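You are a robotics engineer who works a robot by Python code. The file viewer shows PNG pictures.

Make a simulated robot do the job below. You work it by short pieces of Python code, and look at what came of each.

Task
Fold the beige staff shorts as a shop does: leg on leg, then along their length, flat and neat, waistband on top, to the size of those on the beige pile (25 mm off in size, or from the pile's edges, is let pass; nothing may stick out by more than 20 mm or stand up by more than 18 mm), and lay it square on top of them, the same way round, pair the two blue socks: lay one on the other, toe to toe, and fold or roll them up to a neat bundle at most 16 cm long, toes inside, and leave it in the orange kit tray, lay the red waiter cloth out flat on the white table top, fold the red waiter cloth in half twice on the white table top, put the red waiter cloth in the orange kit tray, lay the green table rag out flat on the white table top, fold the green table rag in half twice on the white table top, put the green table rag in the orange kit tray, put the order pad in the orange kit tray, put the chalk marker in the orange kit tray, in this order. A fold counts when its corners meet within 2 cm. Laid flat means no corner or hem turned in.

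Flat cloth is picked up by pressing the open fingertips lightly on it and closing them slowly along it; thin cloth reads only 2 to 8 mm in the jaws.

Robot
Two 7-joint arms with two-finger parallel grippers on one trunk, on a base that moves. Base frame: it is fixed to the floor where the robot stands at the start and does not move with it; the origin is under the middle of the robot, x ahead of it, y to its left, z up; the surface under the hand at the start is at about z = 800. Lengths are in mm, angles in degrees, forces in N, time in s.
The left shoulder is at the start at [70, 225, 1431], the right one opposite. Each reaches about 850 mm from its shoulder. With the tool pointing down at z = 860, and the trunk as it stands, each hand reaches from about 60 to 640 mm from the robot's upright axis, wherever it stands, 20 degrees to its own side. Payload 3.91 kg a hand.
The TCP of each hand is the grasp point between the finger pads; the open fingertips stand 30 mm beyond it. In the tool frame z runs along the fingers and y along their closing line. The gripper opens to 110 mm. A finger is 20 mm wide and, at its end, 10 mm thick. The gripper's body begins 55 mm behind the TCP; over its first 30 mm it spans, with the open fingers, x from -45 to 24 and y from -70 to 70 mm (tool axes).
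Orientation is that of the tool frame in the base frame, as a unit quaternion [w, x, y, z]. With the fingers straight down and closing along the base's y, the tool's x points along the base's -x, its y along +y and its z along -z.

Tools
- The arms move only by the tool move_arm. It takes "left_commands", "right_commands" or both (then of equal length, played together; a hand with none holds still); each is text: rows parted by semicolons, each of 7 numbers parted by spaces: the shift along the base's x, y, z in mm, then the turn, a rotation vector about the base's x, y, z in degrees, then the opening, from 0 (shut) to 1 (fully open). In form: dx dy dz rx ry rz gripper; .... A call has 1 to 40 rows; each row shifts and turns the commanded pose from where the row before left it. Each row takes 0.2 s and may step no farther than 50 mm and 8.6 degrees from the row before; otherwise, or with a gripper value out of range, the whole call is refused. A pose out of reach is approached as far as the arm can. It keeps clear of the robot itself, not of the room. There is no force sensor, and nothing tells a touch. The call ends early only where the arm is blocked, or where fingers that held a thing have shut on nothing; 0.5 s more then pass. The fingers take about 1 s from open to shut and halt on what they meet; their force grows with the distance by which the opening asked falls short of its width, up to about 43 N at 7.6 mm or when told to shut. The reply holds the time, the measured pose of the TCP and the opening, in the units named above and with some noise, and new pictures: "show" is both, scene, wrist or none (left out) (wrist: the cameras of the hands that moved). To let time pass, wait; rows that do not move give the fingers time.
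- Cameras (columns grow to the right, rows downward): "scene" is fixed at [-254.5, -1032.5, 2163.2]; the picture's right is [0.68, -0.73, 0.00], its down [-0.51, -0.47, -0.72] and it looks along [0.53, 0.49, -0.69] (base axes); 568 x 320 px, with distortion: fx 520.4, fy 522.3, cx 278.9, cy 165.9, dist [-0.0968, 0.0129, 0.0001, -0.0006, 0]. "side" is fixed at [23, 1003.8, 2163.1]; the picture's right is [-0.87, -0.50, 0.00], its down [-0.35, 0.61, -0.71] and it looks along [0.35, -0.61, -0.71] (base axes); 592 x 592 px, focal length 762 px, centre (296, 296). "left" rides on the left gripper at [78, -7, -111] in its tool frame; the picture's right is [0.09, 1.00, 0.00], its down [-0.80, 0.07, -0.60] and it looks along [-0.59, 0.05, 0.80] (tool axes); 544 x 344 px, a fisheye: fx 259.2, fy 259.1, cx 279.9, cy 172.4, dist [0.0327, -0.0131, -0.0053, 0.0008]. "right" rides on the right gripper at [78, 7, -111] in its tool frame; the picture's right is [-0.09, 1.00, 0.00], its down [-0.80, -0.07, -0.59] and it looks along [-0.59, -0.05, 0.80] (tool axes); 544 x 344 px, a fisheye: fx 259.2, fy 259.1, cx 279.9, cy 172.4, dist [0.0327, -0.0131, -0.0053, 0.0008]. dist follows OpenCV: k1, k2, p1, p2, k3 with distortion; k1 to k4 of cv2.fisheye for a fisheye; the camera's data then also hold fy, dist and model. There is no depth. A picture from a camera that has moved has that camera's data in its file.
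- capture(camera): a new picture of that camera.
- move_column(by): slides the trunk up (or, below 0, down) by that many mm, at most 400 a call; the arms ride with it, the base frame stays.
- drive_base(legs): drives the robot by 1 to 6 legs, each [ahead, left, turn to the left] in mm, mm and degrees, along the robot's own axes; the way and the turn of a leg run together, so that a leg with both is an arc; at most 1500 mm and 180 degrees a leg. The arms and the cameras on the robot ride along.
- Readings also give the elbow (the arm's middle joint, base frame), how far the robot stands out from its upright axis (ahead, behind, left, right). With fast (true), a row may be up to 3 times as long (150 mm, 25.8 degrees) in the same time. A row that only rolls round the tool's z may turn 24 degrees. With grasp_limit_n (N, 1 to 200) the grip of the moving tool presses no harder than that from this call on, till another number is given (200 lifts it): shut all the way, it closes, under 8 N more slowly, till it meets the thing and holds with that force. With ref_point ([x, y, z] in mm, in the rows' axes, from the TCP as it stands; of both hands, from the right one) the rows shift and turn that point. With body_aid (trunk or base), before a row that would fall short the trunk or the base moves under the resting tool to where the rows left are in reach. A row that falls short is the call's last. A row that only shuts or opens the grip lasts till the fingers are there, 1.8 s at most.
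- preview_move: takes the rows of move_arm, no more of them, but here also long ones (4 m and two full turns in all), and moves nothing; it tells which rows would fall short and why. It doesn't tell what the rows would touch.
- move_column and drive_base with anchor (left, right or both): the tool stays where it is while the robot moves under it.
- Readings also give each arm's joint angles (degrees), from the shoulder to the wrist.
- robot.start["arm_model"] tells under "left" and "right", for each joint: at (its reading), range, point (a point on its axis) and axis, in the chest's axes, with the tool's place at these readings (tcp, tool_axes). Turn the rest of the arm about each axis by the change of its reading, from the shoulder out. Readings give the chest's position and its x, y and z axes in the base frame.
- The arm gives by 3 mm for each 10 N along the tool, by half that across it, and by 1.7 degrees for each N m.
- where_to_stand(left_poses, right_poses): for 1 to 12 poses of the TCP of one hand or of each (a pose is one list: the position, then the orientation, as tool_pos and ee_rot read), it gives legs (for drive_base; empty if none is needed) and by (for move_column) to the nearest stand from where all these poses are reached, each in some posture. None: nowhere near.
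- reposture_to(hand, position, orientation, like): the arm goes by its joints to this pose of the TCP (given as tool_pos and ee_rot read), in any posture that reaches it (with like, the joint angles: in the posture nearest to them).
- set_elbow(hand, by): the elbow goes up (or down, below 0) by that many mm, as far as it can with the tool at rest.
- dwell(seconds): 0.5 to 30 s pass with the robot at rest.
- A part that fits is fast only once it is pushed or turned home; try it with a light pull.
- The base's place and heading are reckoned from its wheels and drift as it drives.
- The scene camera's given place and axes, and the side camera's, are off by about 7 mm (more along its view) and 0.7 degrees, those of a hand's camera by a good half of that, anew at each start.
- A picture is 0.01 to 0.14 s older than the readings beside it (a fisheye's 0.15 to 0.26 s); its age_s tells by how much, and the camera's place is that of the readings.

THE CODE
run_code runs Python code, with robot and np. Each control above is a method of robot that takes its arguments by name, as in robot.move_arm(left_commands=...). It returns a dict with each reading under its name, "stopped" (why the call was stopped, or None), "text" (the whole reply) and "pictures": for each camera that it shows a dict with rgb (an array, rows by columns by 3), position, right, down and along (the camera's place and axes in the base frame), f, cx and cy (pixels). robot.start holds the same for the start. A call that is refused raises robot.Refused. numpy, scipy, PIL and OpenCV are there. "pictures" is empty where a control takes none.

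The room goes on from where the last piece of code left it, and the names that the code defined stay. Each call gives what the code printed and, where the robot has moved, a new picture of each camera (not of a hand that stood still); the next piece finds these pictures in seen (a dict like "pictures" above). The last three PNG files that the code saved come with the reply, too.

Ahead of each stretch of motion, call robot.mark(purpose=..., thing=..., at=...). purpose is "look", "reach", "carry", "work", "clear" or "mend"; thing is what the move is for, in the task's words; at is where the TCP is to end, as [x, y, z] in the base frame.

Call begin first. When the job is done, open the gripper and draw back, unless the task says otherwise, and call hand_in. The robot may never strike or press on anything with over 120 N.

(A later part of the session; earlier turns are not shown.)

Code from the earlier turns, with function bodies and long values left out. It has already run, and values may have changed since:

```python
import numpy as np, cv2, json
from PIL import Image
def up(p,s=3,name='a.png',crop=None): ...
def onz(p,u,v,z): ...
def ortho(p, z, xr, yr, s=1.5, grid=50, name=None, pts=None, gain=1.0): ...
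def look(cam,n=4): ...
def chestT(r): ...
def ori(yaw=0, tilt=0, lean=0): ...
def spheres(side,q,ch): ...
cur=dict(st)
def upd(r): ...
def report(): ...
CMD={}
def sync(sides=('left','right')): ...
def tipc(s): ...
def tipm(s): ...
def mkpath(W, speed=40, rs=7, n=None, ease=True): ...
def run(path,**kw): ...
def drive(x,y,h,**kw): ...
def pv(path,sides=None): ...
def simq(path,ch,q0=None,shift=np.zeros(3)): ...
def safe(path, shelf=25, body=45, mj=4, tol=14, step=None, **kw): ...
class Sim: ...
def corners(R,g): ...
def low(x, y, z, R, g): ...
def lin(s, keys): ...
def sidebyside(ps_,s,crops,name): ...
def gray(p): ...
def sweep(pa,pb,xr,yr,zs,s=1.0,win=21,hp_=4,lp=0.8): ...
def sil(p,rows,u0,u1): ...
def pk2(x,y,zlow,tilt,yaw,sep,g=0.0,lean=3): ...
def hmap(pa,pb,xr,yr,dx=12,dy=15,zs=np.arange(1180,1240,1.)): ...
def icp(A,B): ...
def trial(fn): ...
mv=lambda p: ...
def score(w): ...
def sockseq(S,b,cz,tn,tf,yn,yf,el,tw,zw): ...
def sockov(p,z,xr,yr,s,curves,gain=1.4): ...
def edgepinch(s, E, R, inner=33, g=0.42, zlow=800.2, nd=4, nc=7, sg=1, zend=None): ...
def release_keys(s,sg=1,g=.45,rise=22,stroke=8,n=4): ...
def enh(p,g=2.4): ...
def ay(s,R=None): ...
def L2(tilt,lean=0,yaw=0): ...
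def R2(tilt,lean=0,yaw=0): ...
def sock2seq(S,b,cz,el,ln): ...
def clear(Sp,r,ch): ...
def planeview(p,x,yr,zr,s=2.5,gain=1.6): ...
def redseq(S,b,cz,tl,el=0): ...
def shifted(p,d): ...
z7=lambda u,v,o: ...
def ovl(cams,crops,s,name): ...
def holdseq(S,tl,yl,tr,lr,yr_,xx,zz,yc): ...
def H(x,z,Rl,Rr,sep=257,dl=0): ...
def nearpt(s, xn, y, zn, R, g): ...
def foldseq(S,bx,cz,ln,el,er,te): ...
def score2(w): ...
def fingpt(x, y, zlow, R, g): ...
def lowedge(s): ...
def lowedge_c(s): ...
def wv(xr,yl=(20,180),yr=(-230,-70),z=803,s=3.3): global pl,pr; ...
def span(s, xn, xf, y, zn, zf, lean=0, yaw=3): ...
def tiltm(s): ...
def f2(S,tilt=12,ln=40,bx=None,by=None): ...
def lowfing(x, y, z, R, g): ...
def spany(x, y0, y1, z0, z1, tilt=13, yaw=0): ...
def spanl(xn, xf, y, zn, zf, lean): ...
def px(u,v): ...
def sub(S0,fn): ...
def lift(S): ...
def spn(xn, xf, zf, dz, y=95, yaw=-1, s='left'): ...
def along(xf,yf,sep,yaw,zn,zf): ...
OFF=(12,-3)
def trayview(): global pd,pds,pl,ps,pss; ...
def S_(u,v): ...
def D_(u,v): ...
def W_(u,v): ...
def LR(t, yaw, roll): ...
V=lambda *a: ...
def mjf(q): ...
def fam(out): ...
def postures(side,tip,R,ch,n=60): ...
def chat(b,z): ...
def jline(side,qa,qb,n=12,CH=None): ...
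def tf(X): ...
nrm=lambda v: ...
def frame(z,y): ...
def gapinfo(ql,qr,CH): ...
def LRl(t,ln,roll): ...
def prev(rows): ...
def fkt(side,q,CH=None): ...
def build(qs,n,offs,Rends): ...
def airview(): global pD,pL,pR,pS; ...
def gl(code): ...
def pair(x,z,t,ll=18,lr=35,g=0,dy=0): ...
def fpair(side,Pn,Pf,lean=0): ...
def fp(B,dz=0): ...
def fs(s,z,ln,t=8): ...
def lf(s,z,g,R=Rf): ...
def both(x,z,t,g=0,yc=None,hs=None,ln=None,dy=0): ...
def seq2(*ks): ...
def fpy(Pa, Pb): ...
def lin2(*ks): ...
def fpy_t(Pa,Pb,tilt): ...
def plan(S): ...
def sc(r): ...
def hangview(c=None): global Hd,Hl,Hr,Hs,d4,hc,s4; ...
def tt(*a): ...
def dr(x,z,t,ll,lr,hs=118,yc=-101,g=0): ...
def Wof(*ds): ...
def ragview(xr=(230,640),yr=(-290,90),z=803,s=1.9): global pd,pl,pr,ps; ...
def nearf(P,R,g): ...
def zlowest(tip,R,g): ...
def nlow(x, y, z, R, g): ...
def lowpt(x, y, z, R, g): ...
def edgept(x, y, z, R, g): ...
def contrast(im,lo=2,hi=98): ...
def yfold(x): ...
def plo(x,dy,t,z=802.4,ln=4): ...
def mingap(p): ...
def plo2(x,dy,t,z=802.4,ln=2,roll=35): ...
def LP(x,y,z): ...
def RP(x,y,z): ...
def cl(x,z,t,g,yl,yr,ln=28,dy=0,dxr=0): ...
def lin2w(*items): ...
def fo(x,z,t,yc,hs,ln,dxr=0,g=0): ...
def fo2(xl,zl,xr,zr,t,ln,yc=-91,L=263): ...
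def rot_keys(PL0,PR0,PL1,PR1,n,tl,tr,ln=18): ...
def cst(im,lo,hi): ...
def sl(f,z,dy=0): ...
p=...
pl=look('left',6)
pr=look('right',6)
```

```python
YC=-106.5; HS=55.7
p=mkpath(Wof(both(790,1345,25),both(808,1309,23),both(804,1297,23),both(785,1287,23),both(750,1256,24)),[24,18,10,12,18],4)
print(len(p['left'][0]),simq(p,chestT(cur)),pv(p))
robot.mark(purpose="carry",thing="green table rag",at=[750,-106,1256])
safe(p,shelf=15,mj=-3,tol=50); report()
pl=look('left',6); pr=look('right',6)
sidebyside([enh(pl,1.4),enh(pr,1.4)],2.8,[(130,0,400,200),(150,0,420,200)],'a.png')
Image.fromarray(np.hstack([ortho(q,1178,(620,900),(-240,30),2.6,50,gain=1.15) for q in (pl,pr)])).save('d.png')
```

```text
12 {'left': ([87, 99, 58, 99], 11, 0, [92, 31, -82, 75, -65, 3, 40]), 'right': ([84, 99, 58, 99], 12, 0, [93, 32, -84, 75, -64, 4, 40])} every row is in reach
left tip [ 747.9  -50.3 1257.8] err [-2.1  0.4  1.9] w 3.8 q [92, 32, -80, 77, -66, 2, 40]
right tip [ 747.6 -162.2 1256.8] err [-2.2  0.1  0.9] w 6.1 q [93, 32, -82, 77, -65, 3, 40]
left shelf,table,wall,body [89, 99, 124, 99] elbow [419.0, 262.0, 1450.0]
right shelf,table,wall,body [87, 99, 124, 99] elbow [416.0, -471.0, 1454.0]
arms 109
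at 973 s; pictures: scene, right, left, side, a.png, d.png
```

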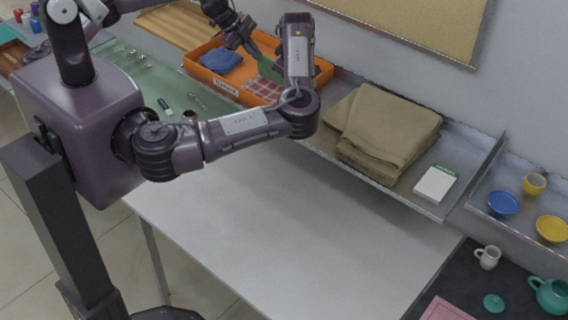

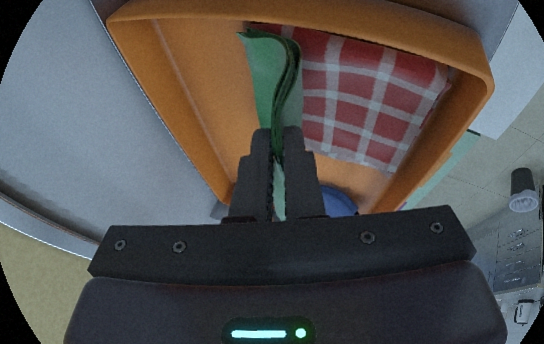

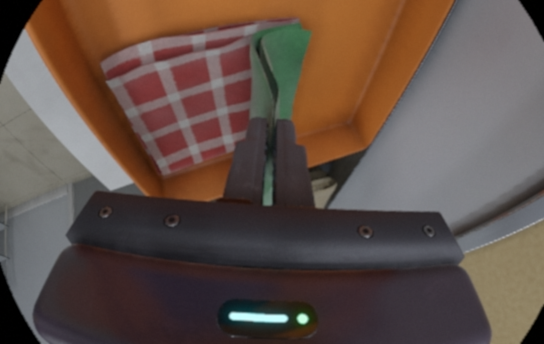

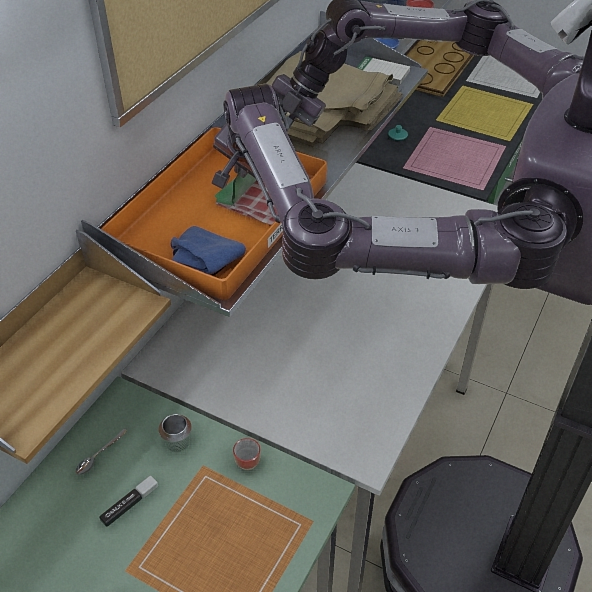

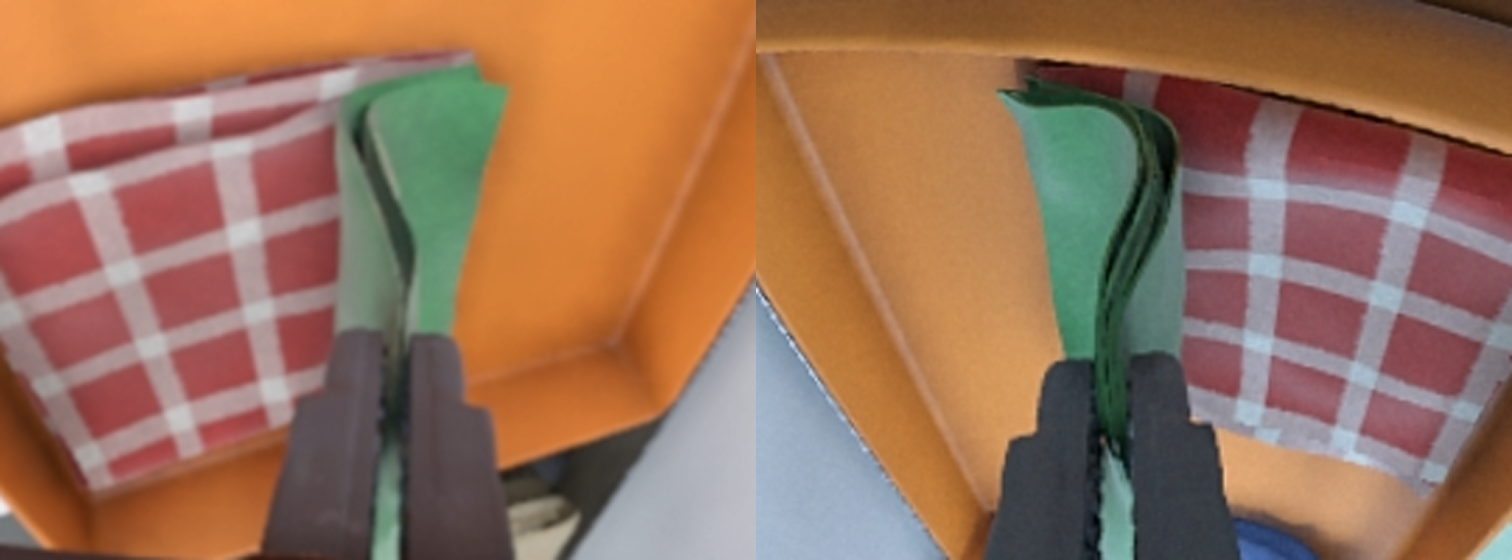

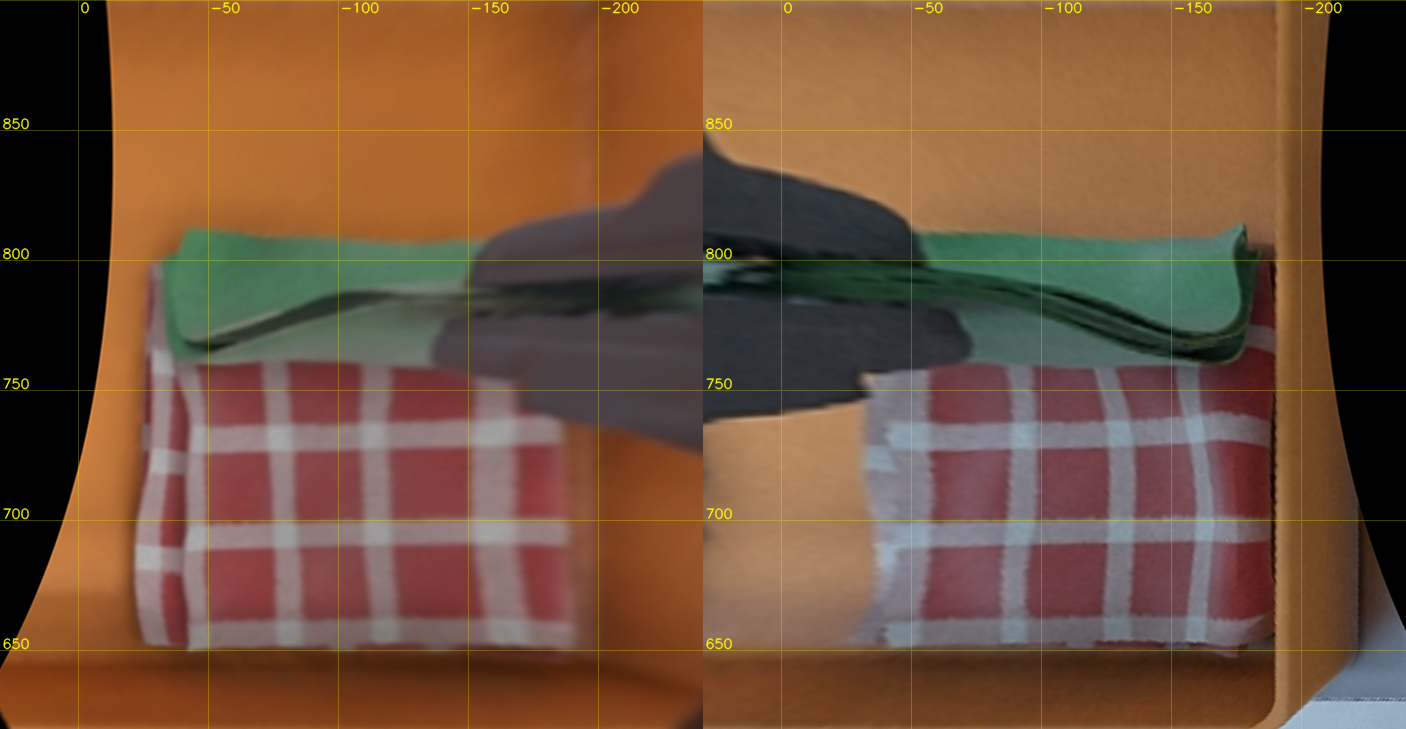

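```python
p=mkpath(Wof(both(715,1220,25),both(692,1197,27),both(686,1190,28)),[18,12,8],4)
print(len(p['left'][0]),simq(p,chestT(cur)),pv(p))
robot.mark(purpose="carry",thing="green table rag",at=[686,-106,1190])
safe(p,shelf=12,mj=-3,tol=50); report()
pl=look('left',6); pr=look('right',6)
sidebyside([enh(pl,1.4),enh(pr,1.4)],2.8,[(170,40,440,200),(110,40,380,200)],'a.png')
```

```text
9 {'left': ([18, 99, 125, 99], 19, 0, [82, 42, -82, 97, -56, -10, 43]), 'right': ([18, 99, 125, 99], 20, 0, [83, 43, -83, 97, -55, -9, 43])} every row is in reach
left tip [ 683.7  -50.5 1191.3] err [-2.2  0.3  1.3] w 3.8 q [83, 43, -82, 99, -56, -10, 44]
right tip [ 683.7 -162.1 1190.8] err [-2.2  0.1  0.8] w 6.3 q [84, 44, -84, 99, -55, -8, 44]
left shelf,table,wall,body [24, 99, 196, 99] elbow [386.0, 311.0, 1411.0]
right shelf,table,wall,body [23, 99, 197, 99] elbow [382.0, -521.0, 1417.0]
arms 110
at 975 s; pictures: scene, right, left, side, a.png
```

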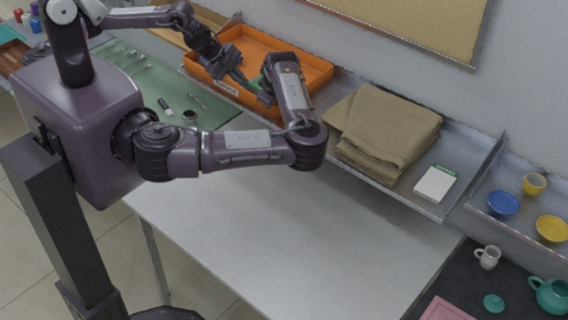

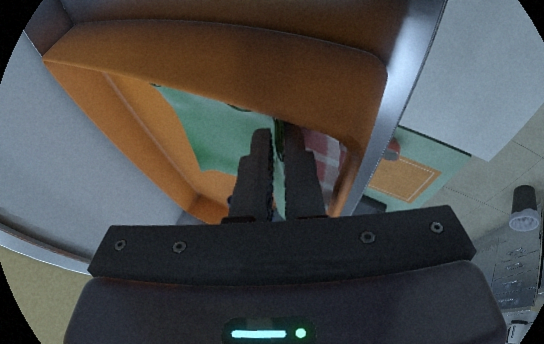

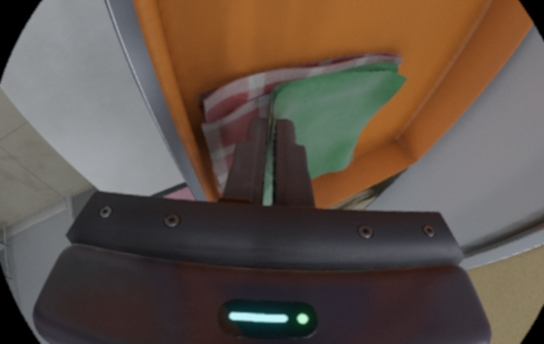

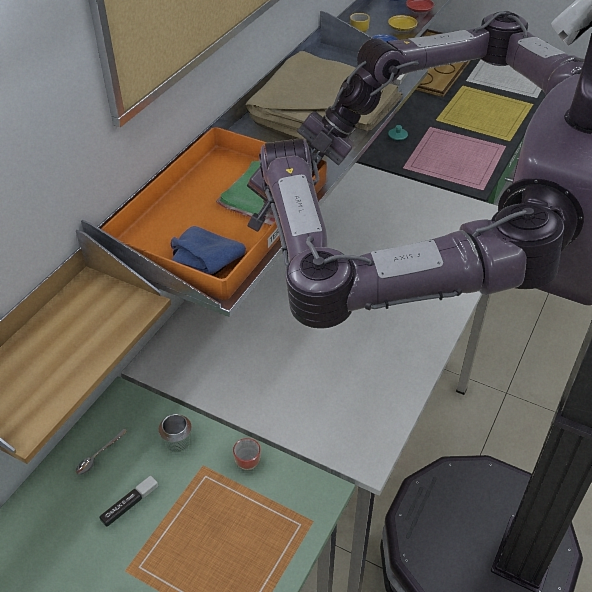

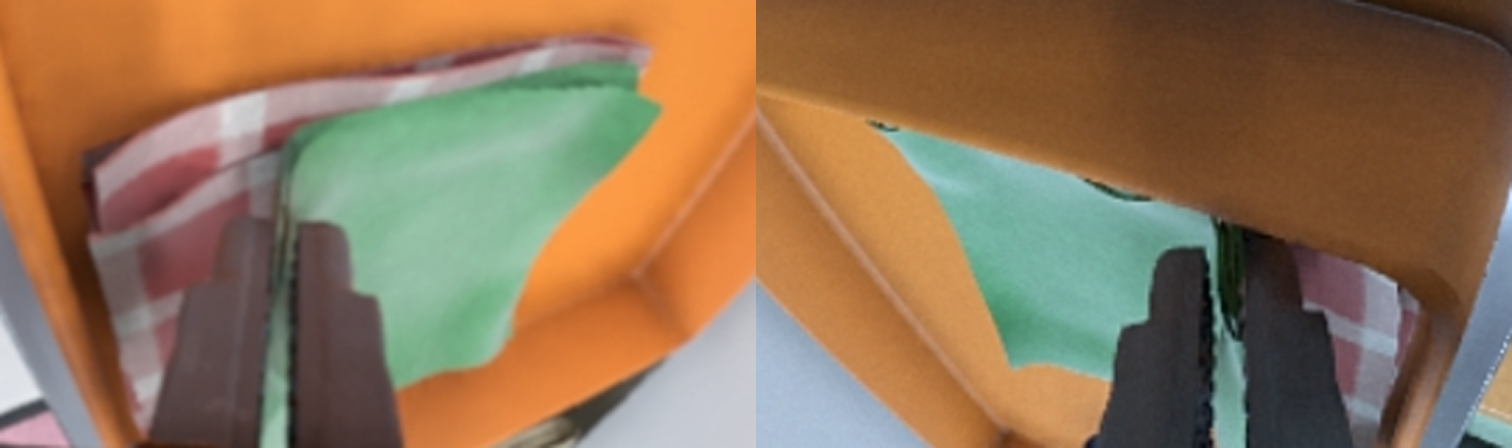

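```python
K={}
for s,sg in (('left',1),('right',-1)):
    R=CMD[s][1]; P=tipc(s); z=R[:,2]
    K[s]=[(P+V(0,0,4),R,.19,3),(P+V(0,0,4),R,.19,1),(P+V(-2,0,8)-30*z,R,.19,3),(P+V(0,sg*8,40)-55*z,R,.22,3)]
p={**lin('left',K['left']),**lin('right',K['right'])}
print(simq(p,chestT(cur)),pv(p))
robot.mark(purpose="clear",thing="green table rag",at=[665,-106,1275])
safe(p,shelf=12,mj=-3,tol=50); report()
pl=look('left',6); pr=look('right',6)
sidebyside([enh(pl,1.4),enh(pr,1.4)],3,[(170,0,420,180),(130,0,380,180)],'a.png')
Image.fromarray(np.hstack([ortho(q,1183,(620,900),(-240,30),2.6,50,gain=1.15) for q in (pl,pr)])).save('d.png')
```

```text
{'left': ([19, 99, 189, 99], 18, 0, [91, 48, -77, 104, -66, -3, 49]), 'right': ([19, 99, 189, 99], 19, 0, [92, 49, -79, 104, -65, -1, 48])} every row is in reach
left tip [ 660.8  -18.5 1274.7] err [-2.1  0.   1. ] w 23.7 q [90, 49, -76, 106, -66, -4, 50]
right tip [ 660.4 -194.6 1274.5] err [-2.5 -0.1  0.8] w 24.1 q [92, 50, -79, 106, -65, -2, 50]
left shelf,table,wall,body [108, 99, 220, 99] elbow [365.0, 335.0, 1445.0]
right shelf,table,wall,body [108, 99, 221, 99] elbow [359.0, -545.0, 1451.0]
arms 173
at 978 s; pictures: scene, right, left, side, a.png, d.png
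```

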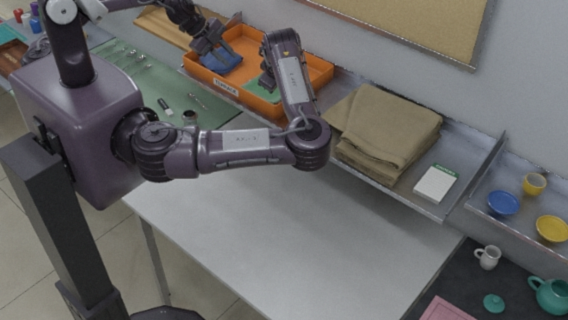

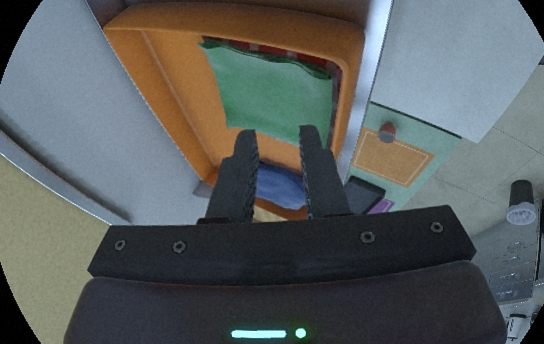

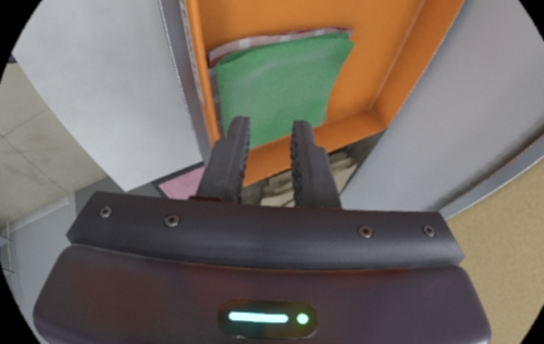

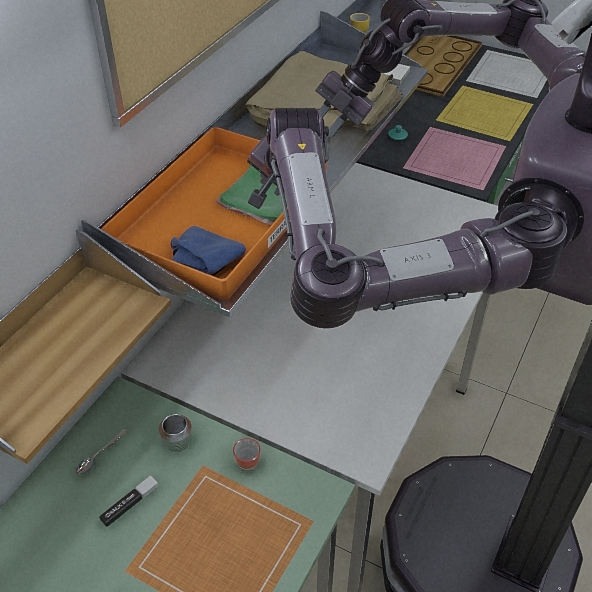

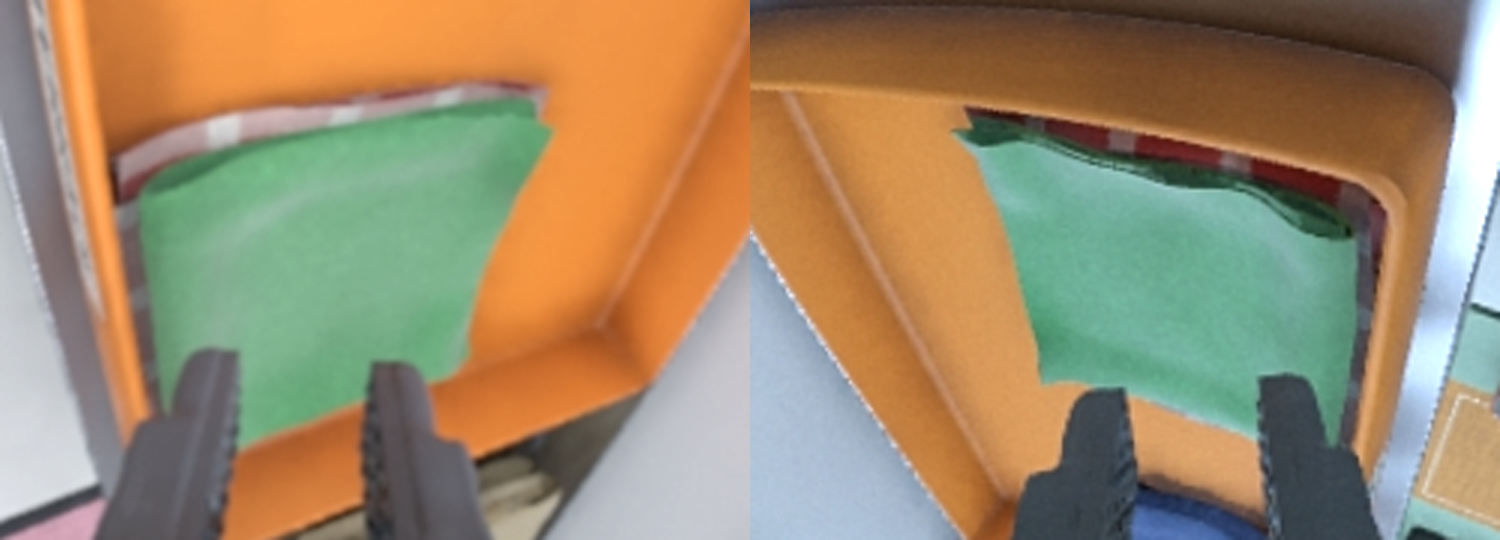

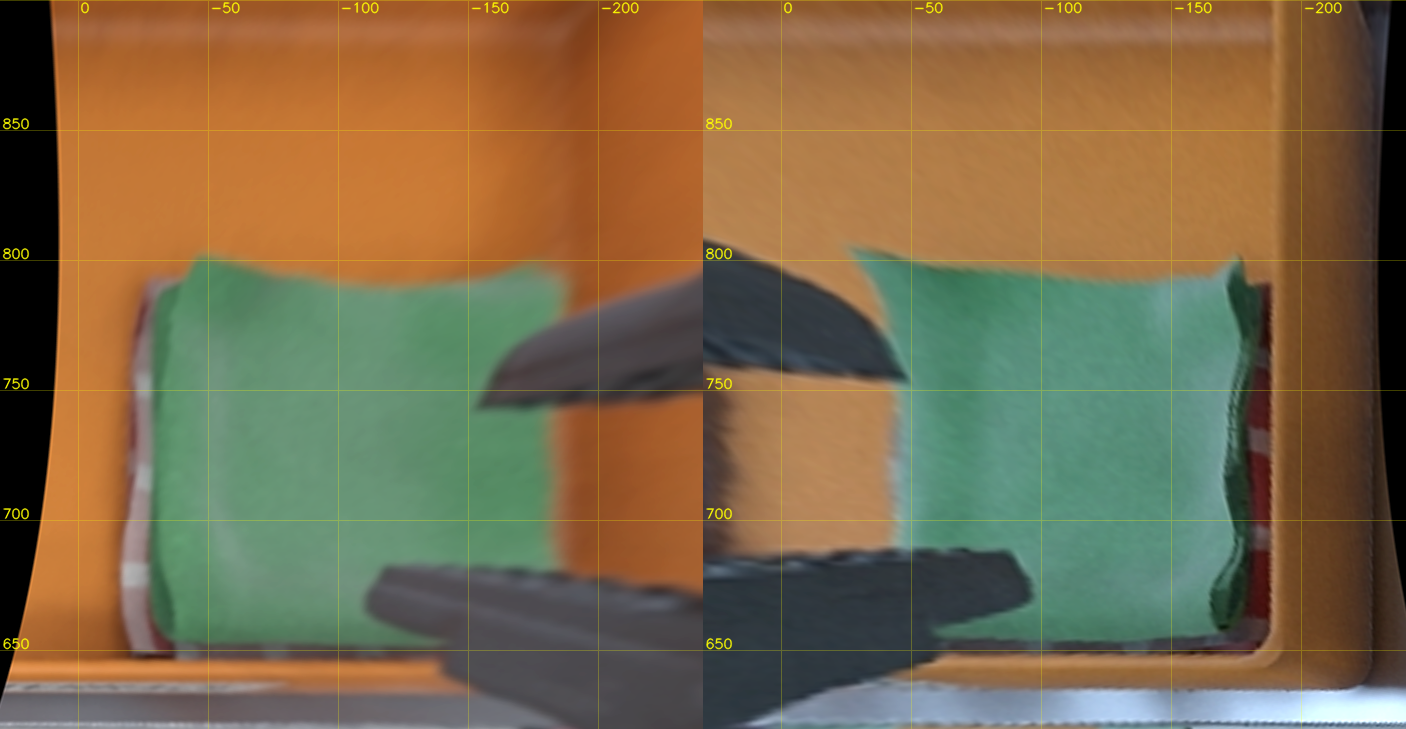

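```python
pr=look('right',14); pl=look('left',10)
up(enh(pr,1.8),16,'a.png',crop=(190,28,255,75))
ps=look('scene',10); pd=look('side',10)
Image.fromarray(np.hstack([ortho(shifted(q,OFF),1171,(600,860),(-820,-540),2.6,25,gain=1.0) for q in (ps,pd)])).save('b.png')
Image.fromarray(np.hstack([ortho(shifted(q,OFF),812,(560,860),(270,600),2.2,25,gain=1.1) for q in (ps,pd)])).save('d.png')
for z in (1178,1183,1190): print(z,onz(pr,197.5,42.5,z).round(0),onz(pr,203,38.5,z).round(0))
```

```text
1178 [ 805. -173. 1178.] [ 795. -180. 1178.]
1183 [ 800. -178. 1183.] [ 790. -184. 1183.]
1190 [ 792. -184. 1190.] [ 782. -190. 1190.]
at 978 s; pictures: a.png, b.png, d.png
```

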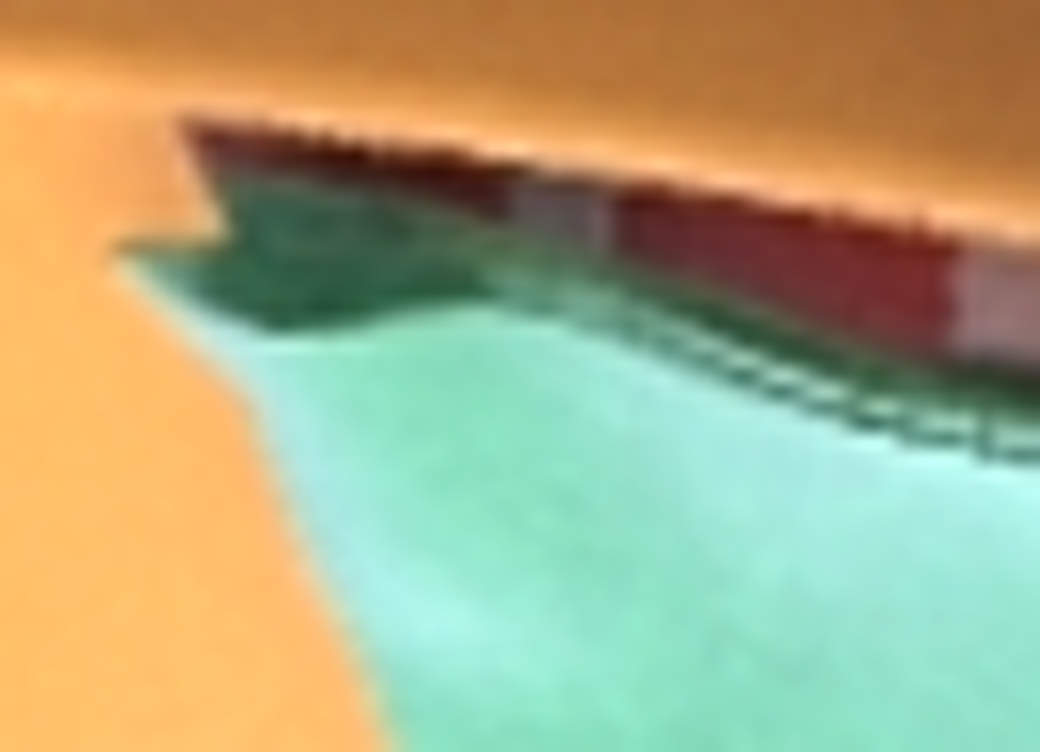

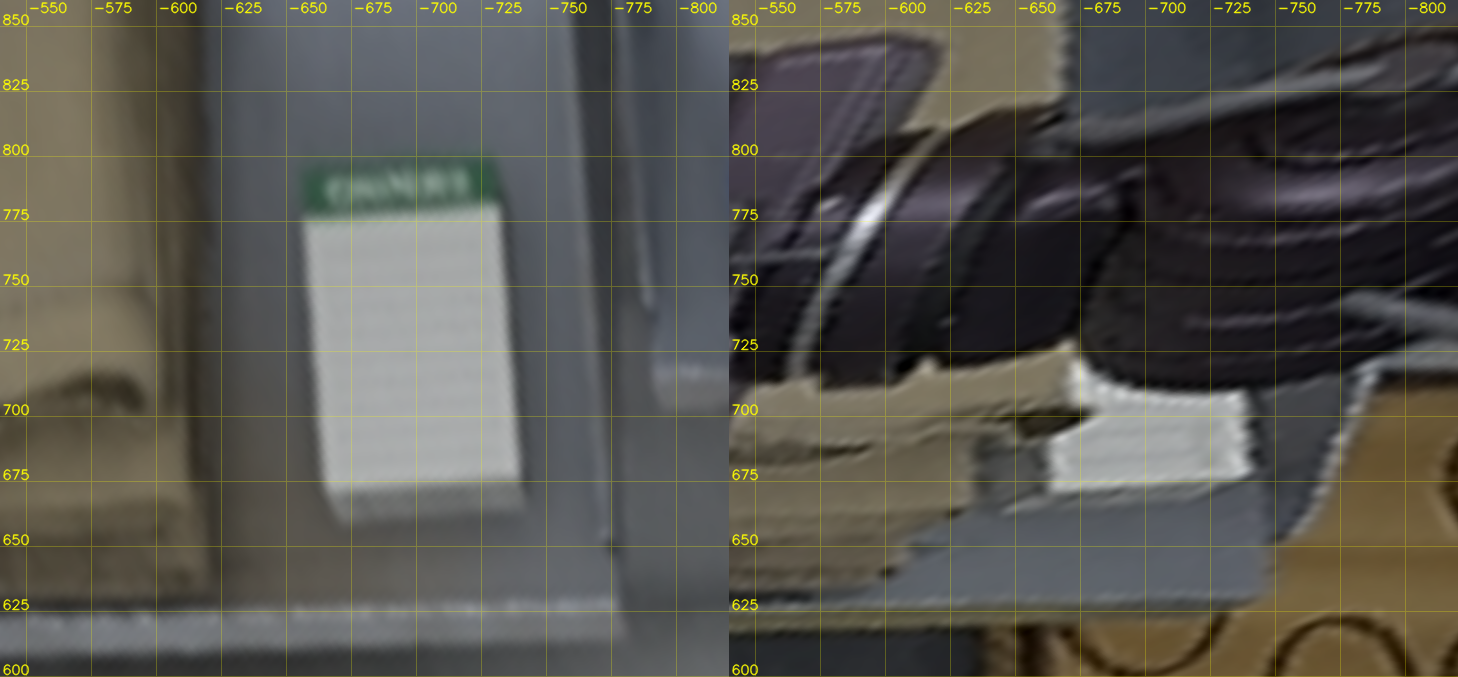

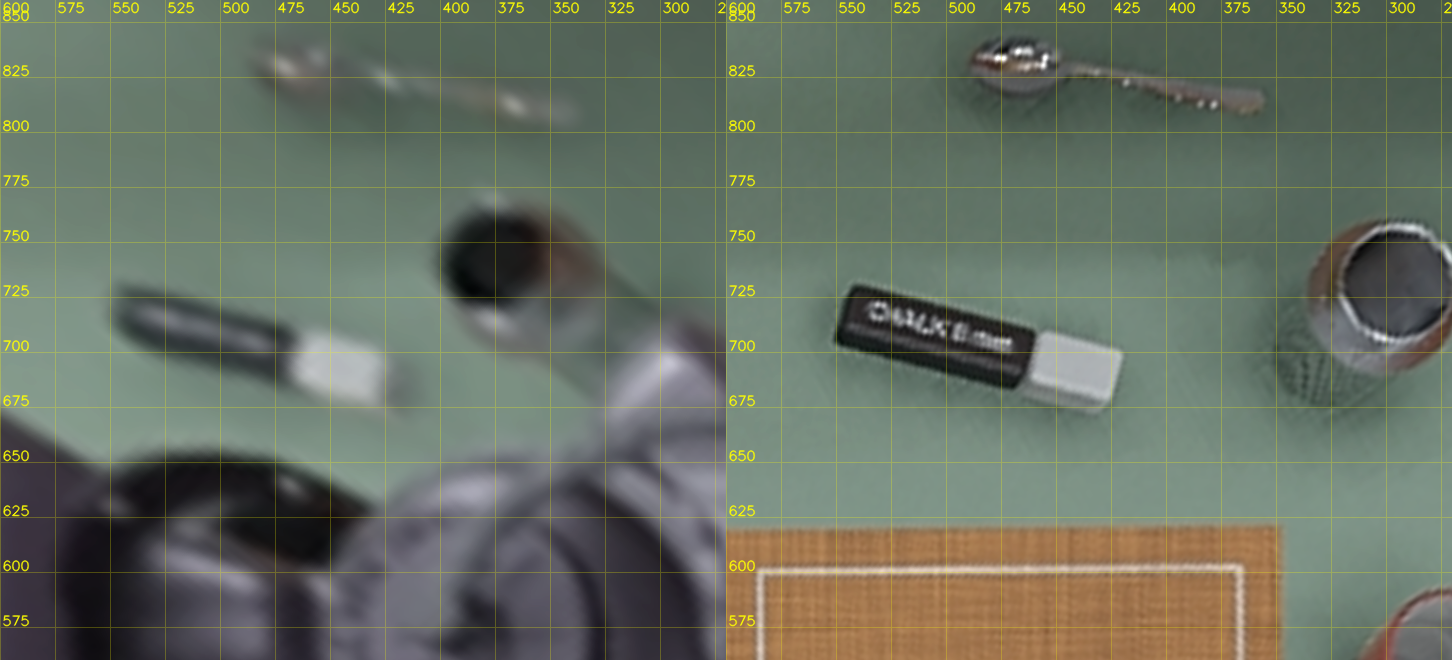

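```python
s5=shifted(ps,OFF)
def ony(p,u,v,y):
    a=onz(p,u,v,1100); b=onz(p,u,v,1300); return a+(b-a)*(y-a[1])/(b[1]-a[1])
up(enh(ps,1.2),8,'a.png',crop=(370,100,530,235))
for uv in [(443,219),(470,178),(506,131)]: print(uv,ony(s5,*uv,-772).round(0))
ch=chestT(cur)
for base in ([80,-104,0],[80,-200,0],[80,-104,-20]):
  ch=chat(base,1438)
  for tl in (20,28,35):
    print(base,tl,fam(postures('right',V(736,-698,1160),ori(4,tl),ch,25)))
for base in ([80,0,0],[80,100,0],[80,180,0]):
  ch=chat(base,1438)
  for tl in (20,28,35):
    print(base,tl,fam(postures('right',V(845,18,1173),ori(0,tl),ch,25)))
```

```text
(443, 219) [ 649. -772. 1153.]
(470, 178) [ 757. -772. 1217.]
(506, 131) [ 943. -772. 1255.]
[80, -104, 0] 20 {'down': (30, [61, 27, 30, 37, 10, -85, -53], [56, 99, 156, 99]), 'up': (6, [91, 36, -141, 11, -48, 54, 90], [56, 99, 156, 99])}
[80, -104, 0] 28 {'up': (25, [91, 51, -102, 27, -59, 22, 70], [53, 99, 170, 99]), 'down': (32, [54, 26, 40, 46, -22, -83, -29], [53, 99, 170, 99])}
[80, -104, 0] 35 {'up': (37, [95, 62, -110, 47, -44, 21, 82], [47, 99, 175, 99]), 'down': (37, [50, 26, 46, 49, -37, -78, -18], [47, 99, 176, 99])}
[80, -200, 0] 20 {'down': (23, [54, 15, 21, 54, 46, -92, -75], [56, 99, 156, 99]), 'up': (0, [-66, 135, 33, 56, -41, 31, 109], [56, 99, 156, 99])}
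[80, -200, 0] 28 {'up': (30, [97, 60, -106, 61, -54, 9, 91], [53, 99, 170, 99]), 'down': (25, [45, 13, 40, 67, -31, -90, -14], [53, 99, 170, 99])}
[80, -200, 0] 35 {'down': (30, [43, 15, 44, 67, -54, -82, 5], [47, 99, 175, 99]), 'up': (13, [-53, 130, 11, 75, -12, 18, 124], [47, 99, 176, 99])}
[80, -104, -20] 20 {}
[80, -104, -20] 28 {}
[80, -104, -20] 35 {}
[80, 0, 0] 20 {}
[80, 0, 0] 28 {'down': (10, [73, -13, -30, 24, -32, -66, 60], [61, 99, 61, 99])}
[80, 0, 0] 35 {'down': (17, [73, -6, -49, 33, -46, -55, 85], [44, 99, 67, 99])}
[80, 100, 0] 20 {'down': (18, [75, -5, -19, 22, -42, -71, 55], [69, 99, 50, 99]), 'up': (0, [96, -15, 147, 20, 43, 46, -123], [69, 99, 50, 99])}
[80, 100, 0] 28 {'down': (24, [67, 1, -26, 40, -49, -68, 68], [61, 99, 61, 99]), 'up': (23, [97, 0, -117, 34, -57, 8, 132], [61, 99, 61, 99])}
[80, 100, 0] 35 {'down': (30, [65, 7, -40, 49, -52, -59, 82], [44, 99, 67, 99])}
[80, 180, 0] 20 {'down': (23, [63, 0, -6, 40, -29, -82, 34], [69, 99, 50, 99]), 'up': (14, [96, -3, -133, 19, -58, 33, 127], [69, 99, 50, 99])}
[80, 180, 0] 28 {'down': (26, [66, 9, -24, 43, -58, -64, 70], [61, 99, 61, 99]), 'up': (19, [103, 11, -128, 48, -49, 14, 137], [61, 99, 61, 99])}
[80, 180, 0] 35 {'down': (31, [52, 8, -16, 60, -39, -71, 51], [44, 99, 67, 99])}
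at 978 s; pictures: a.png
```

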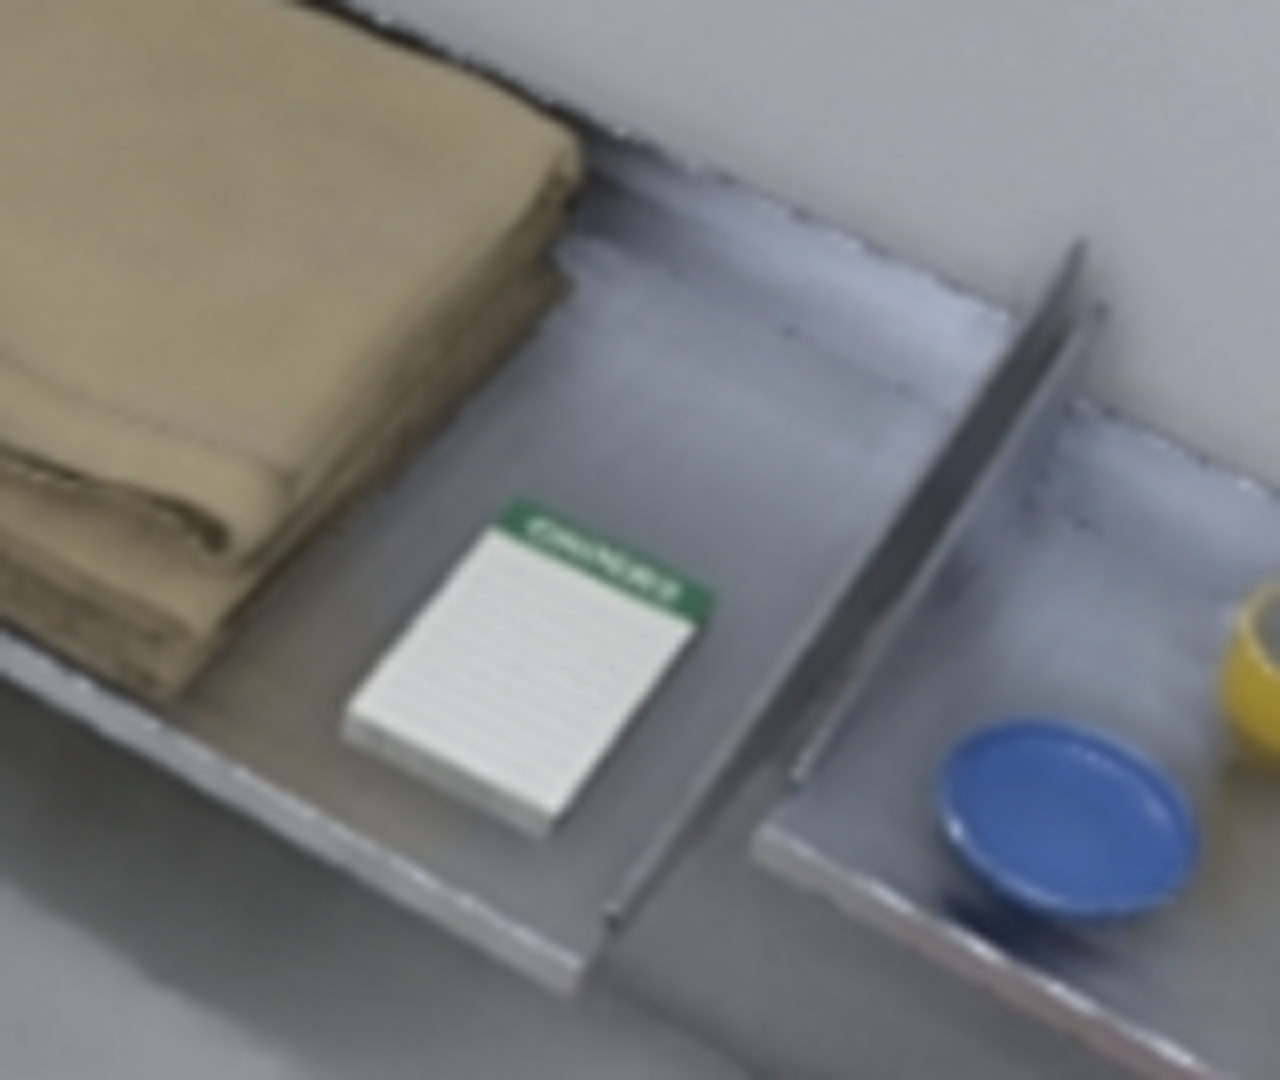

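```python
import inspect
report()
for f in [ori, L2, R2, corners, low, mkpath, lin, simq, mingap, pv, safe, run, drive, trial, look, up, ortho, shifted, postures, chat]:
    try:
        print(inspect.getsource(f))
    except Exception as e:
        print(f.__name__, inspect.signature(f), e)
```

```text
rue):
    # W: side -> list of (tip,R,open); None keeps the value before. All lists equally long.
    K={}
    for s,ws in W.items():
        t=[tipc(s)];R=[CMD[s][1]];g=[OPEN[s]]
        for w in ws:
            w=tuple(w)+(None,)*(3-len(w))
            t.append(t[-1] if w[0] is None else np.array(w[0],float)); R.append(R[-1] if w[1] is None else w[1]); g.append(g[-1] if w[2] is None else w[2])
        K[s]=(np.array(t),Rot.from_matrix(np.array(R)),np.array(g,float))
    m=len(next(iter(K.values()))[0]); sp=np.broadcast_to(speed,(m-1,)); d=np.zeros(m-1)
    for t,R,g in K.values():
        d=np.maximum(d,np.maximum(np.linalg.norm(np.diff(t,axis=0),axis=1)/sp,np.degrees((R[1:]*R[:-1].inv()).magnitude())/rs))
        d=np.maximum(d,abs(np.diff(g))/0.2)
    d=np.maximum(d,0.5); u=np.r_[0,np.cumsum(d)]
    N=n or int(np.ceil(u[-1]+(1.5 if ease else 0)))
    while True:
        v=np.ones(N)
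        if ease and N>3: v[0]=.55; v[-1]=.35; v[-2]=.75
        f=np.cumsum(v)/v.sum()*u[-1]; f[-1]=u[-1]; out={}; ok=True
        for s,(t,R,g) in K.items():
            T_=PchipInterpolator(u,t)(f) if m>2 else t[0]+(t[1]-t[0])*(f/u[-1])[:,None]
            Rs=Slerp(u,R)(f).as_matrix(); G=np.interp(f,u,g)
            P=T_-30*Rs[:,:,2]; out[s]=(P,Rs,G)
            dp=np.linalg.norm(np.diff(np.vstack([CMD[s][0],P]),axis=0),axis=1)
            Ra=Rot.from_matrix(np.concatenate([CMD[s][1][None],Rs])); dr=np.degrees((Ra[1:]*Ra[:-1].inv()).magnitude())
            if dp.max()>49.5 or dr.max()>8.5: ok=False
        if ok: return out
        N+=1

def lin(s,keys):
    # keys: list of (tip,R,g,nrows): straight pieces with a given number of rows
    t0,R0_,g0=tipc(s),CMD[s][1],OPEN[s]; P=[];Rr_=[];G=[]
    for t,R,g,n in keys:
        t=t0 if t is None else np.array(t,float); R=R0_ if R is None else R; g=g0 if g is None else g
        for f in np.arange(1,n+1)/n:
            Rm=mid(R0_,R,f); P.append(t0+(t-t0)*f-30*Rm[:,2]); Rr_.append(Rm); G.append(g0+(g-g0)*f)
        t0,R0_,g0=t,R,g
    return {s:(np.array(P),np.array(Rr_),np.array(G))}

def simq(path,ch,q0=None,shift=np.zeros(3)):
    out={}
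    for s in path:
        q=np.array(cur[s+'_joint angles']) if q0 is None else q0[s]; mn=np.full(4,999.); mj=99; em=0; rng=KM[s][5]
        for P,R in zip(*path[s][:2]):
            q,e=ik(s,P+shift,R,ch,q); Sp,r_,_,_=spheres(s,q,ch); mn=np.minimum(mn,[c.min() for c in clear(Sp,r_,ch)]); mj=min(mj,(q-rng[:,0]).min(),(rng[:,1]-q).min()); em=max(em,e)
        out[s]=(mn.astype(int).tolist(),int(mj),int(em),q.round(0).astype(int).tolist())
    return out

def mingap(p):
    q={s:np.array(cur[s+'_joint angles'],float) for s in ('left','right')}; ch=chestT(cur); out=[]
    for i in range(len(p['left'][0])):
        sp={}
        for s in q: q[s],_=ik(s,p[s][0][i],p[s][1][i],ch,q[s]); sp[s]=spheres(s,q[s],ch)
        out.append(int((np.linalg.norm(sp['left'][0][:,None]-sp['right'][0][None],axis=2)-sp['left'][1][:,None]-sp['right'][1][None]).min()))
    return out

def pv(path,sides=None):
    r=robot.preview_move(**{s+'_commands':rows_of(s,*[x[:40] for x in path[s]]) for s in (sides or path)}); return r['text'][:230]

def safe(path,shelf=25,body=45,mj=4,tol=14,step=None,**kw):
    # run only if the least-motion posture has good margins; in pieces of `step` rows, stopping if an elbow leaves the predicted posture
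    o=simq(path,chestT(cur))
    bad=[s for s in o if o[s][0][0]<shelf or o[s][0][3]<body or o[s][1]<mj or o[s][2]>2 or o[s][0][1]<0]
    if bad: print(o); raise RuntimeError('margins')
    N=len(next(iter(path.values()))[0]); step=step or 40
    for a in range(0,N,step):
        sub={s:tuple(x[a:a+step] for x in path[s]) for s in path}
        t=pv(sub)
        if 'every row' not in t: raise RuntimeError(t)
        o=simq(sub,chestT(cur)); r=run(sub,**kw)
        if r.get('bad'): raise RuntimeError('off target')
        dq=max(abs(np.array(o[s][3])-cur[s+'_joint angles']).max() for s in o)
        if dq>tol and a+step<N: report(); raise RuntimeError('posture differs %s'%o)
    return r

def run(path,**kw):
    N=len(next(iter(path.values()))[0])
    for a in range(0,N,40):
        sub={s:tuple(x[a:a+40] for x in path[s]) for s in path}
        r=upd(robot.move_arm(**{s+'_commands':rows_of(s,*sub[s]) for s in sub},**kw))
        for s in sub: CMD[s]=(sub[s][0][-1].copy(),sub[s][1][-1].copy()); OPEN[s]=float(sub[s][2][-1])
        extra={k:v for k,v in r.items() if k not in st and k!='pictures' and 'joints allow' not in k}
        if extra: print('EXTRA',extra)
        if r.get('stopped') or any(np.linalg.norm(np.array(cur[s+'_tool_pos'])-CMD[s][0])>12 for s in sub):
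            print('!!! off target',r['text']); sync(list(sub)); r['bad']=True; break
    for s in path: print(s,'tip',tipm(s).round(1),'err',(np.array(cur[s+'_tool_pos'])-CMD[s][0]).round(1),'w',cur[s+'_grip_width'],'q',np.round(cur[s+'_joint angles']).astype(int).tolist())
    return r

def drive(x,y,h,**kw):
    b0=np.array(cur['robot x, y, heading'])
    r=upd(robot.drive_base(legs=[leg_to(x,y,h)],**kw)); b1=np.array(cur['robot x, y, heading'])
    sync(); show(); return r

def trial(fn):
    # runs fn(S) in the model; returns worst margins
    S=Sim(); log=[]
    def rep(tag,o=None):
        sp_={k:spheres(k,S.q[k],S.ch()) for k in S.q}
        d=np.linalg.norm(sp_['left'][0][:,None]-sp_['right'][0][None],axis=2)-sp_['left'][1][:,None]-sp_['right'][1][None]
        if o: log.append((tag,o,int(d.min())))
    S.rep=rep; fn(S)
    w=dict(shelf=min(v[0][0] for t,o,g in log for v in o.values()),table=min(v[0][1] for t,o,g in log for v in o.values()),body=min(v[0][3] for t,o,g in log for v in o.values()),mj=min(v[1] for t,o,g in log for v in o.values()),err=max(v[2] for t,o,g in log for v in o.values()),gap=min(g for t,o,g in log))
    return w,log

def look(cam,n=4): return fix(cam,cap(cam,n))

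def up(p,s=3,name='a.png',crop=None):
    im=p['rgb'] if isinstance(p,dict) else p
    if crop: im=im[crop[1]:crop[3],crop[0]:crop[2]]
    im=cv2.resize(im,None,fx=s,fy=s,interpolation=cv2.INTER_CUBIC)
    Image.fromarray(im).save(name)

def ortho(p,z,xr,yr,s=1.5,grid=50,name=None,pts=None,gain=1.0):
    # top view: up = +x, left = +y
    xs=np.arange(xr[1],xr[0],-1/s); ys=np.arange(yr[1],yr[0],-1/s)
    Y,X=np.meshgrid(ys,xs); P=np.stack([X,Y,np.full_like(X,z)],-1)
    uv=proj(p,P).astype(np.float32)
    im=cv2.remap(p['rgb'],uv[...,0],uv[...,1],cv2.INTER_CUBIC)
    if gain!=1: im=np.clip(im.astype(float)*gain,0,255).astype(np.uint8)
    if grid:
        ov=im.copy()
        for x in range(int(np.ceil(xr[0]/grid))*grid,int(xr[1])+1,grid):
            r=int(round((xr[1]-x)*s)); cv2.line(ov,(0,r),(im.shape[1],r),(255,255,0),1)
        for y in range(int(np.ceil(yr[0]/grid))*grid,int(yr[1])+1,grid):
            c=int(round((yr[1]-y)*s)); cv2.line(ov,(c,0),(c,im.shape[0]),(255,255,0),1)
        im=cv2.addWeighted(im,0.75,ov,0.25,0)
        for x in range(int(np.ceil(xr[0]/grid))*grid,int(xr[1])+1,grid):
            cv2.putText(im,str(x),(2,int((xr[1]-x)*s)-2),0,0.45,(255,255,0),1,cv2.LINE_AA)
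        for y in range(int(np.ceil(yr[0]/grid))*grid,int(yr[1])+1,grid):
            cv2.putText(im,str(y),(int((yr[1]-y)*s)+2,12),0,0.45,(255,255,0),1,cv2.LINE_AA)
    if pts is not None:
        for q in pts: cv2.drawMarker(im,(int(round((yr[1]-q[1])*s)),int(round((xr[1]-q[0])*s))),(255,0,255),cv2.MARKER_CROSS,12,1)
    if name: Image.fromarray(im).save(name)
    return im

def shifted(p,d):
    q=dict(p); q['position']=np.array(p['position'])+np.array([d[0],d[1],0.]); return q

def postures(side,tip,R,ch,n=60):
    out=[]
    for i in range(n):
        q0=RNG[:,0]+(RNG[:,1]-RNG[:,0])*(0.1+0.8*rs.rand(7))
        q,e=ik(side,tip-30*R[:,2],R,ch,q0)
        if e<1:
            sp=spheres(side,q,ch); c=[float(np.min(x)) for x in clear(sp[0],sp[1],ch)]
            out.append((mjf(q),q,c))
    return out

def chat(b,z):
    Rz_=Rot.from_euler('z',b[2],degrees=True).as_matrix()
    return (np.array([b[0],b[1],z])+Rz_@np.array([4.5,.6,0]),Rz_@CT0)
at 978 s; pictures: none, as the robot has not moved
```

```python
report()
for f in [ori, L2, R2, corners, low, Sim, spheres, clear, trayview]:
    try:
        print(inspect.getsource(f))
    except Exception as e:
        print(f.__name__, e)
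sc=look('scene'); sd=look('side')
up(sc,2,'a.png'); up(sd,2,'b.png')
```

```text
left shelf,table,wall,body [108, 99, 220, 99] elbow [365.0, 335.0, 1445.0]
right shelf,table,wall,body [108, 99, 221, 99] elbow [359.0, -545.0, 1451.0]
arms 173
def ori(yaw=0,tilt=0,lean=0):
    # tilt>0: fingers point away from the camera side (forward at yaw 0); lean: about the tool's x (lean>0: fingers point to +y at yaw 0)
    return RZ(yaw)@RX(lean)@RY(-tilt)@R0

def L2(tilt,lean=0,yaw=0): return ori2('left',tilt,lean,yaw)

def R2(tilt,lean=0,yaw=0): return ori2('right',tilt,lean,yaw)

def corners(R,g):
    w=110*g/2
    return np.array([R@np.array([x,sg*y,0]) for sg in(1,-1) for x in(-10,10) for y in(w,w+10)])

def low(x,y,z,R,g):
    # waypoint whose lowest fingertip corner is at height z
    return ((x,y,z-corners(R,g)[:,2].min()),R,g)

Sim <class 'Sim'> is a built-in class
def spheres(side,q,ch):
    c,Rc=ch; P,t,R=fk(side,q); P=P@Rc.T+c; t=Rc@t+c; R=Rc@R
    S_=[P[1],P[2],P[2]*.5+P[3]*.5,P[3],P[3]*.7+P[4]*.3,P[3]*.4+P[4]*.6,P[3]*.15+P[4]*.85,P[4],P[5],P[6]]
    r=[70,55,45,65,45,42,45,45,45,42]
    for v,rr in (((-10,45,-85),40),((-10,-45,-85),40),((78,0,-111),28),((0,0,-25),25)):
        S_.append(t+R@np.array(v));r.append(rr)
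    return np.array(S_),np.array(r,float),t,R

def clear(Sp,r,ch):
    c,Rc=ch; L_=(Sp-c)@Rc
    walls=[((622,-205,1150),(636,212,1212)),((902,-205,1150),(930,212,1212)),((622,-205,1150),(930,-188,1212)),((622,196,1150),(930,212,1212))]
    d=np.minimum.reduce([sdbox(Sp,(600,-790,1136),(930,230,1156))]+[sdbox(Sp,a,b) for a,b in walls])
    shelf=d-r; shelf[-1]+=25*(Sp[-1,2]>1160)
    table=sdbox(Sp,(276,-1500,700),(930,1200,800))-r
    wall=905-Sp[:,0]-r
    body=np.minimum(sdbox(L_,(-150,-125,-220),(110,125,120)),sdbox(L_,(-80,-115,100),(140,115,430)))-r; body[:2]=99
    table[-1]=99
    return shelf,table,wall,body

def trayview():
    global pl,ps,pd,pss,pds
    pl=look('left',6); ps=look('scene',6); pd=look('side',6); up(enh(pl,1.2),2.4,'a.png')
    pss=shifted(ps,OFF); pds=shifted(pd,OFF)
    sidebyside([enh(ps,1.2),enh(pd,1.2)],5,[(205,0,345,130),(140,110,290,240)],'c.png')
at 978 s; pictures: a.png, b.png
```

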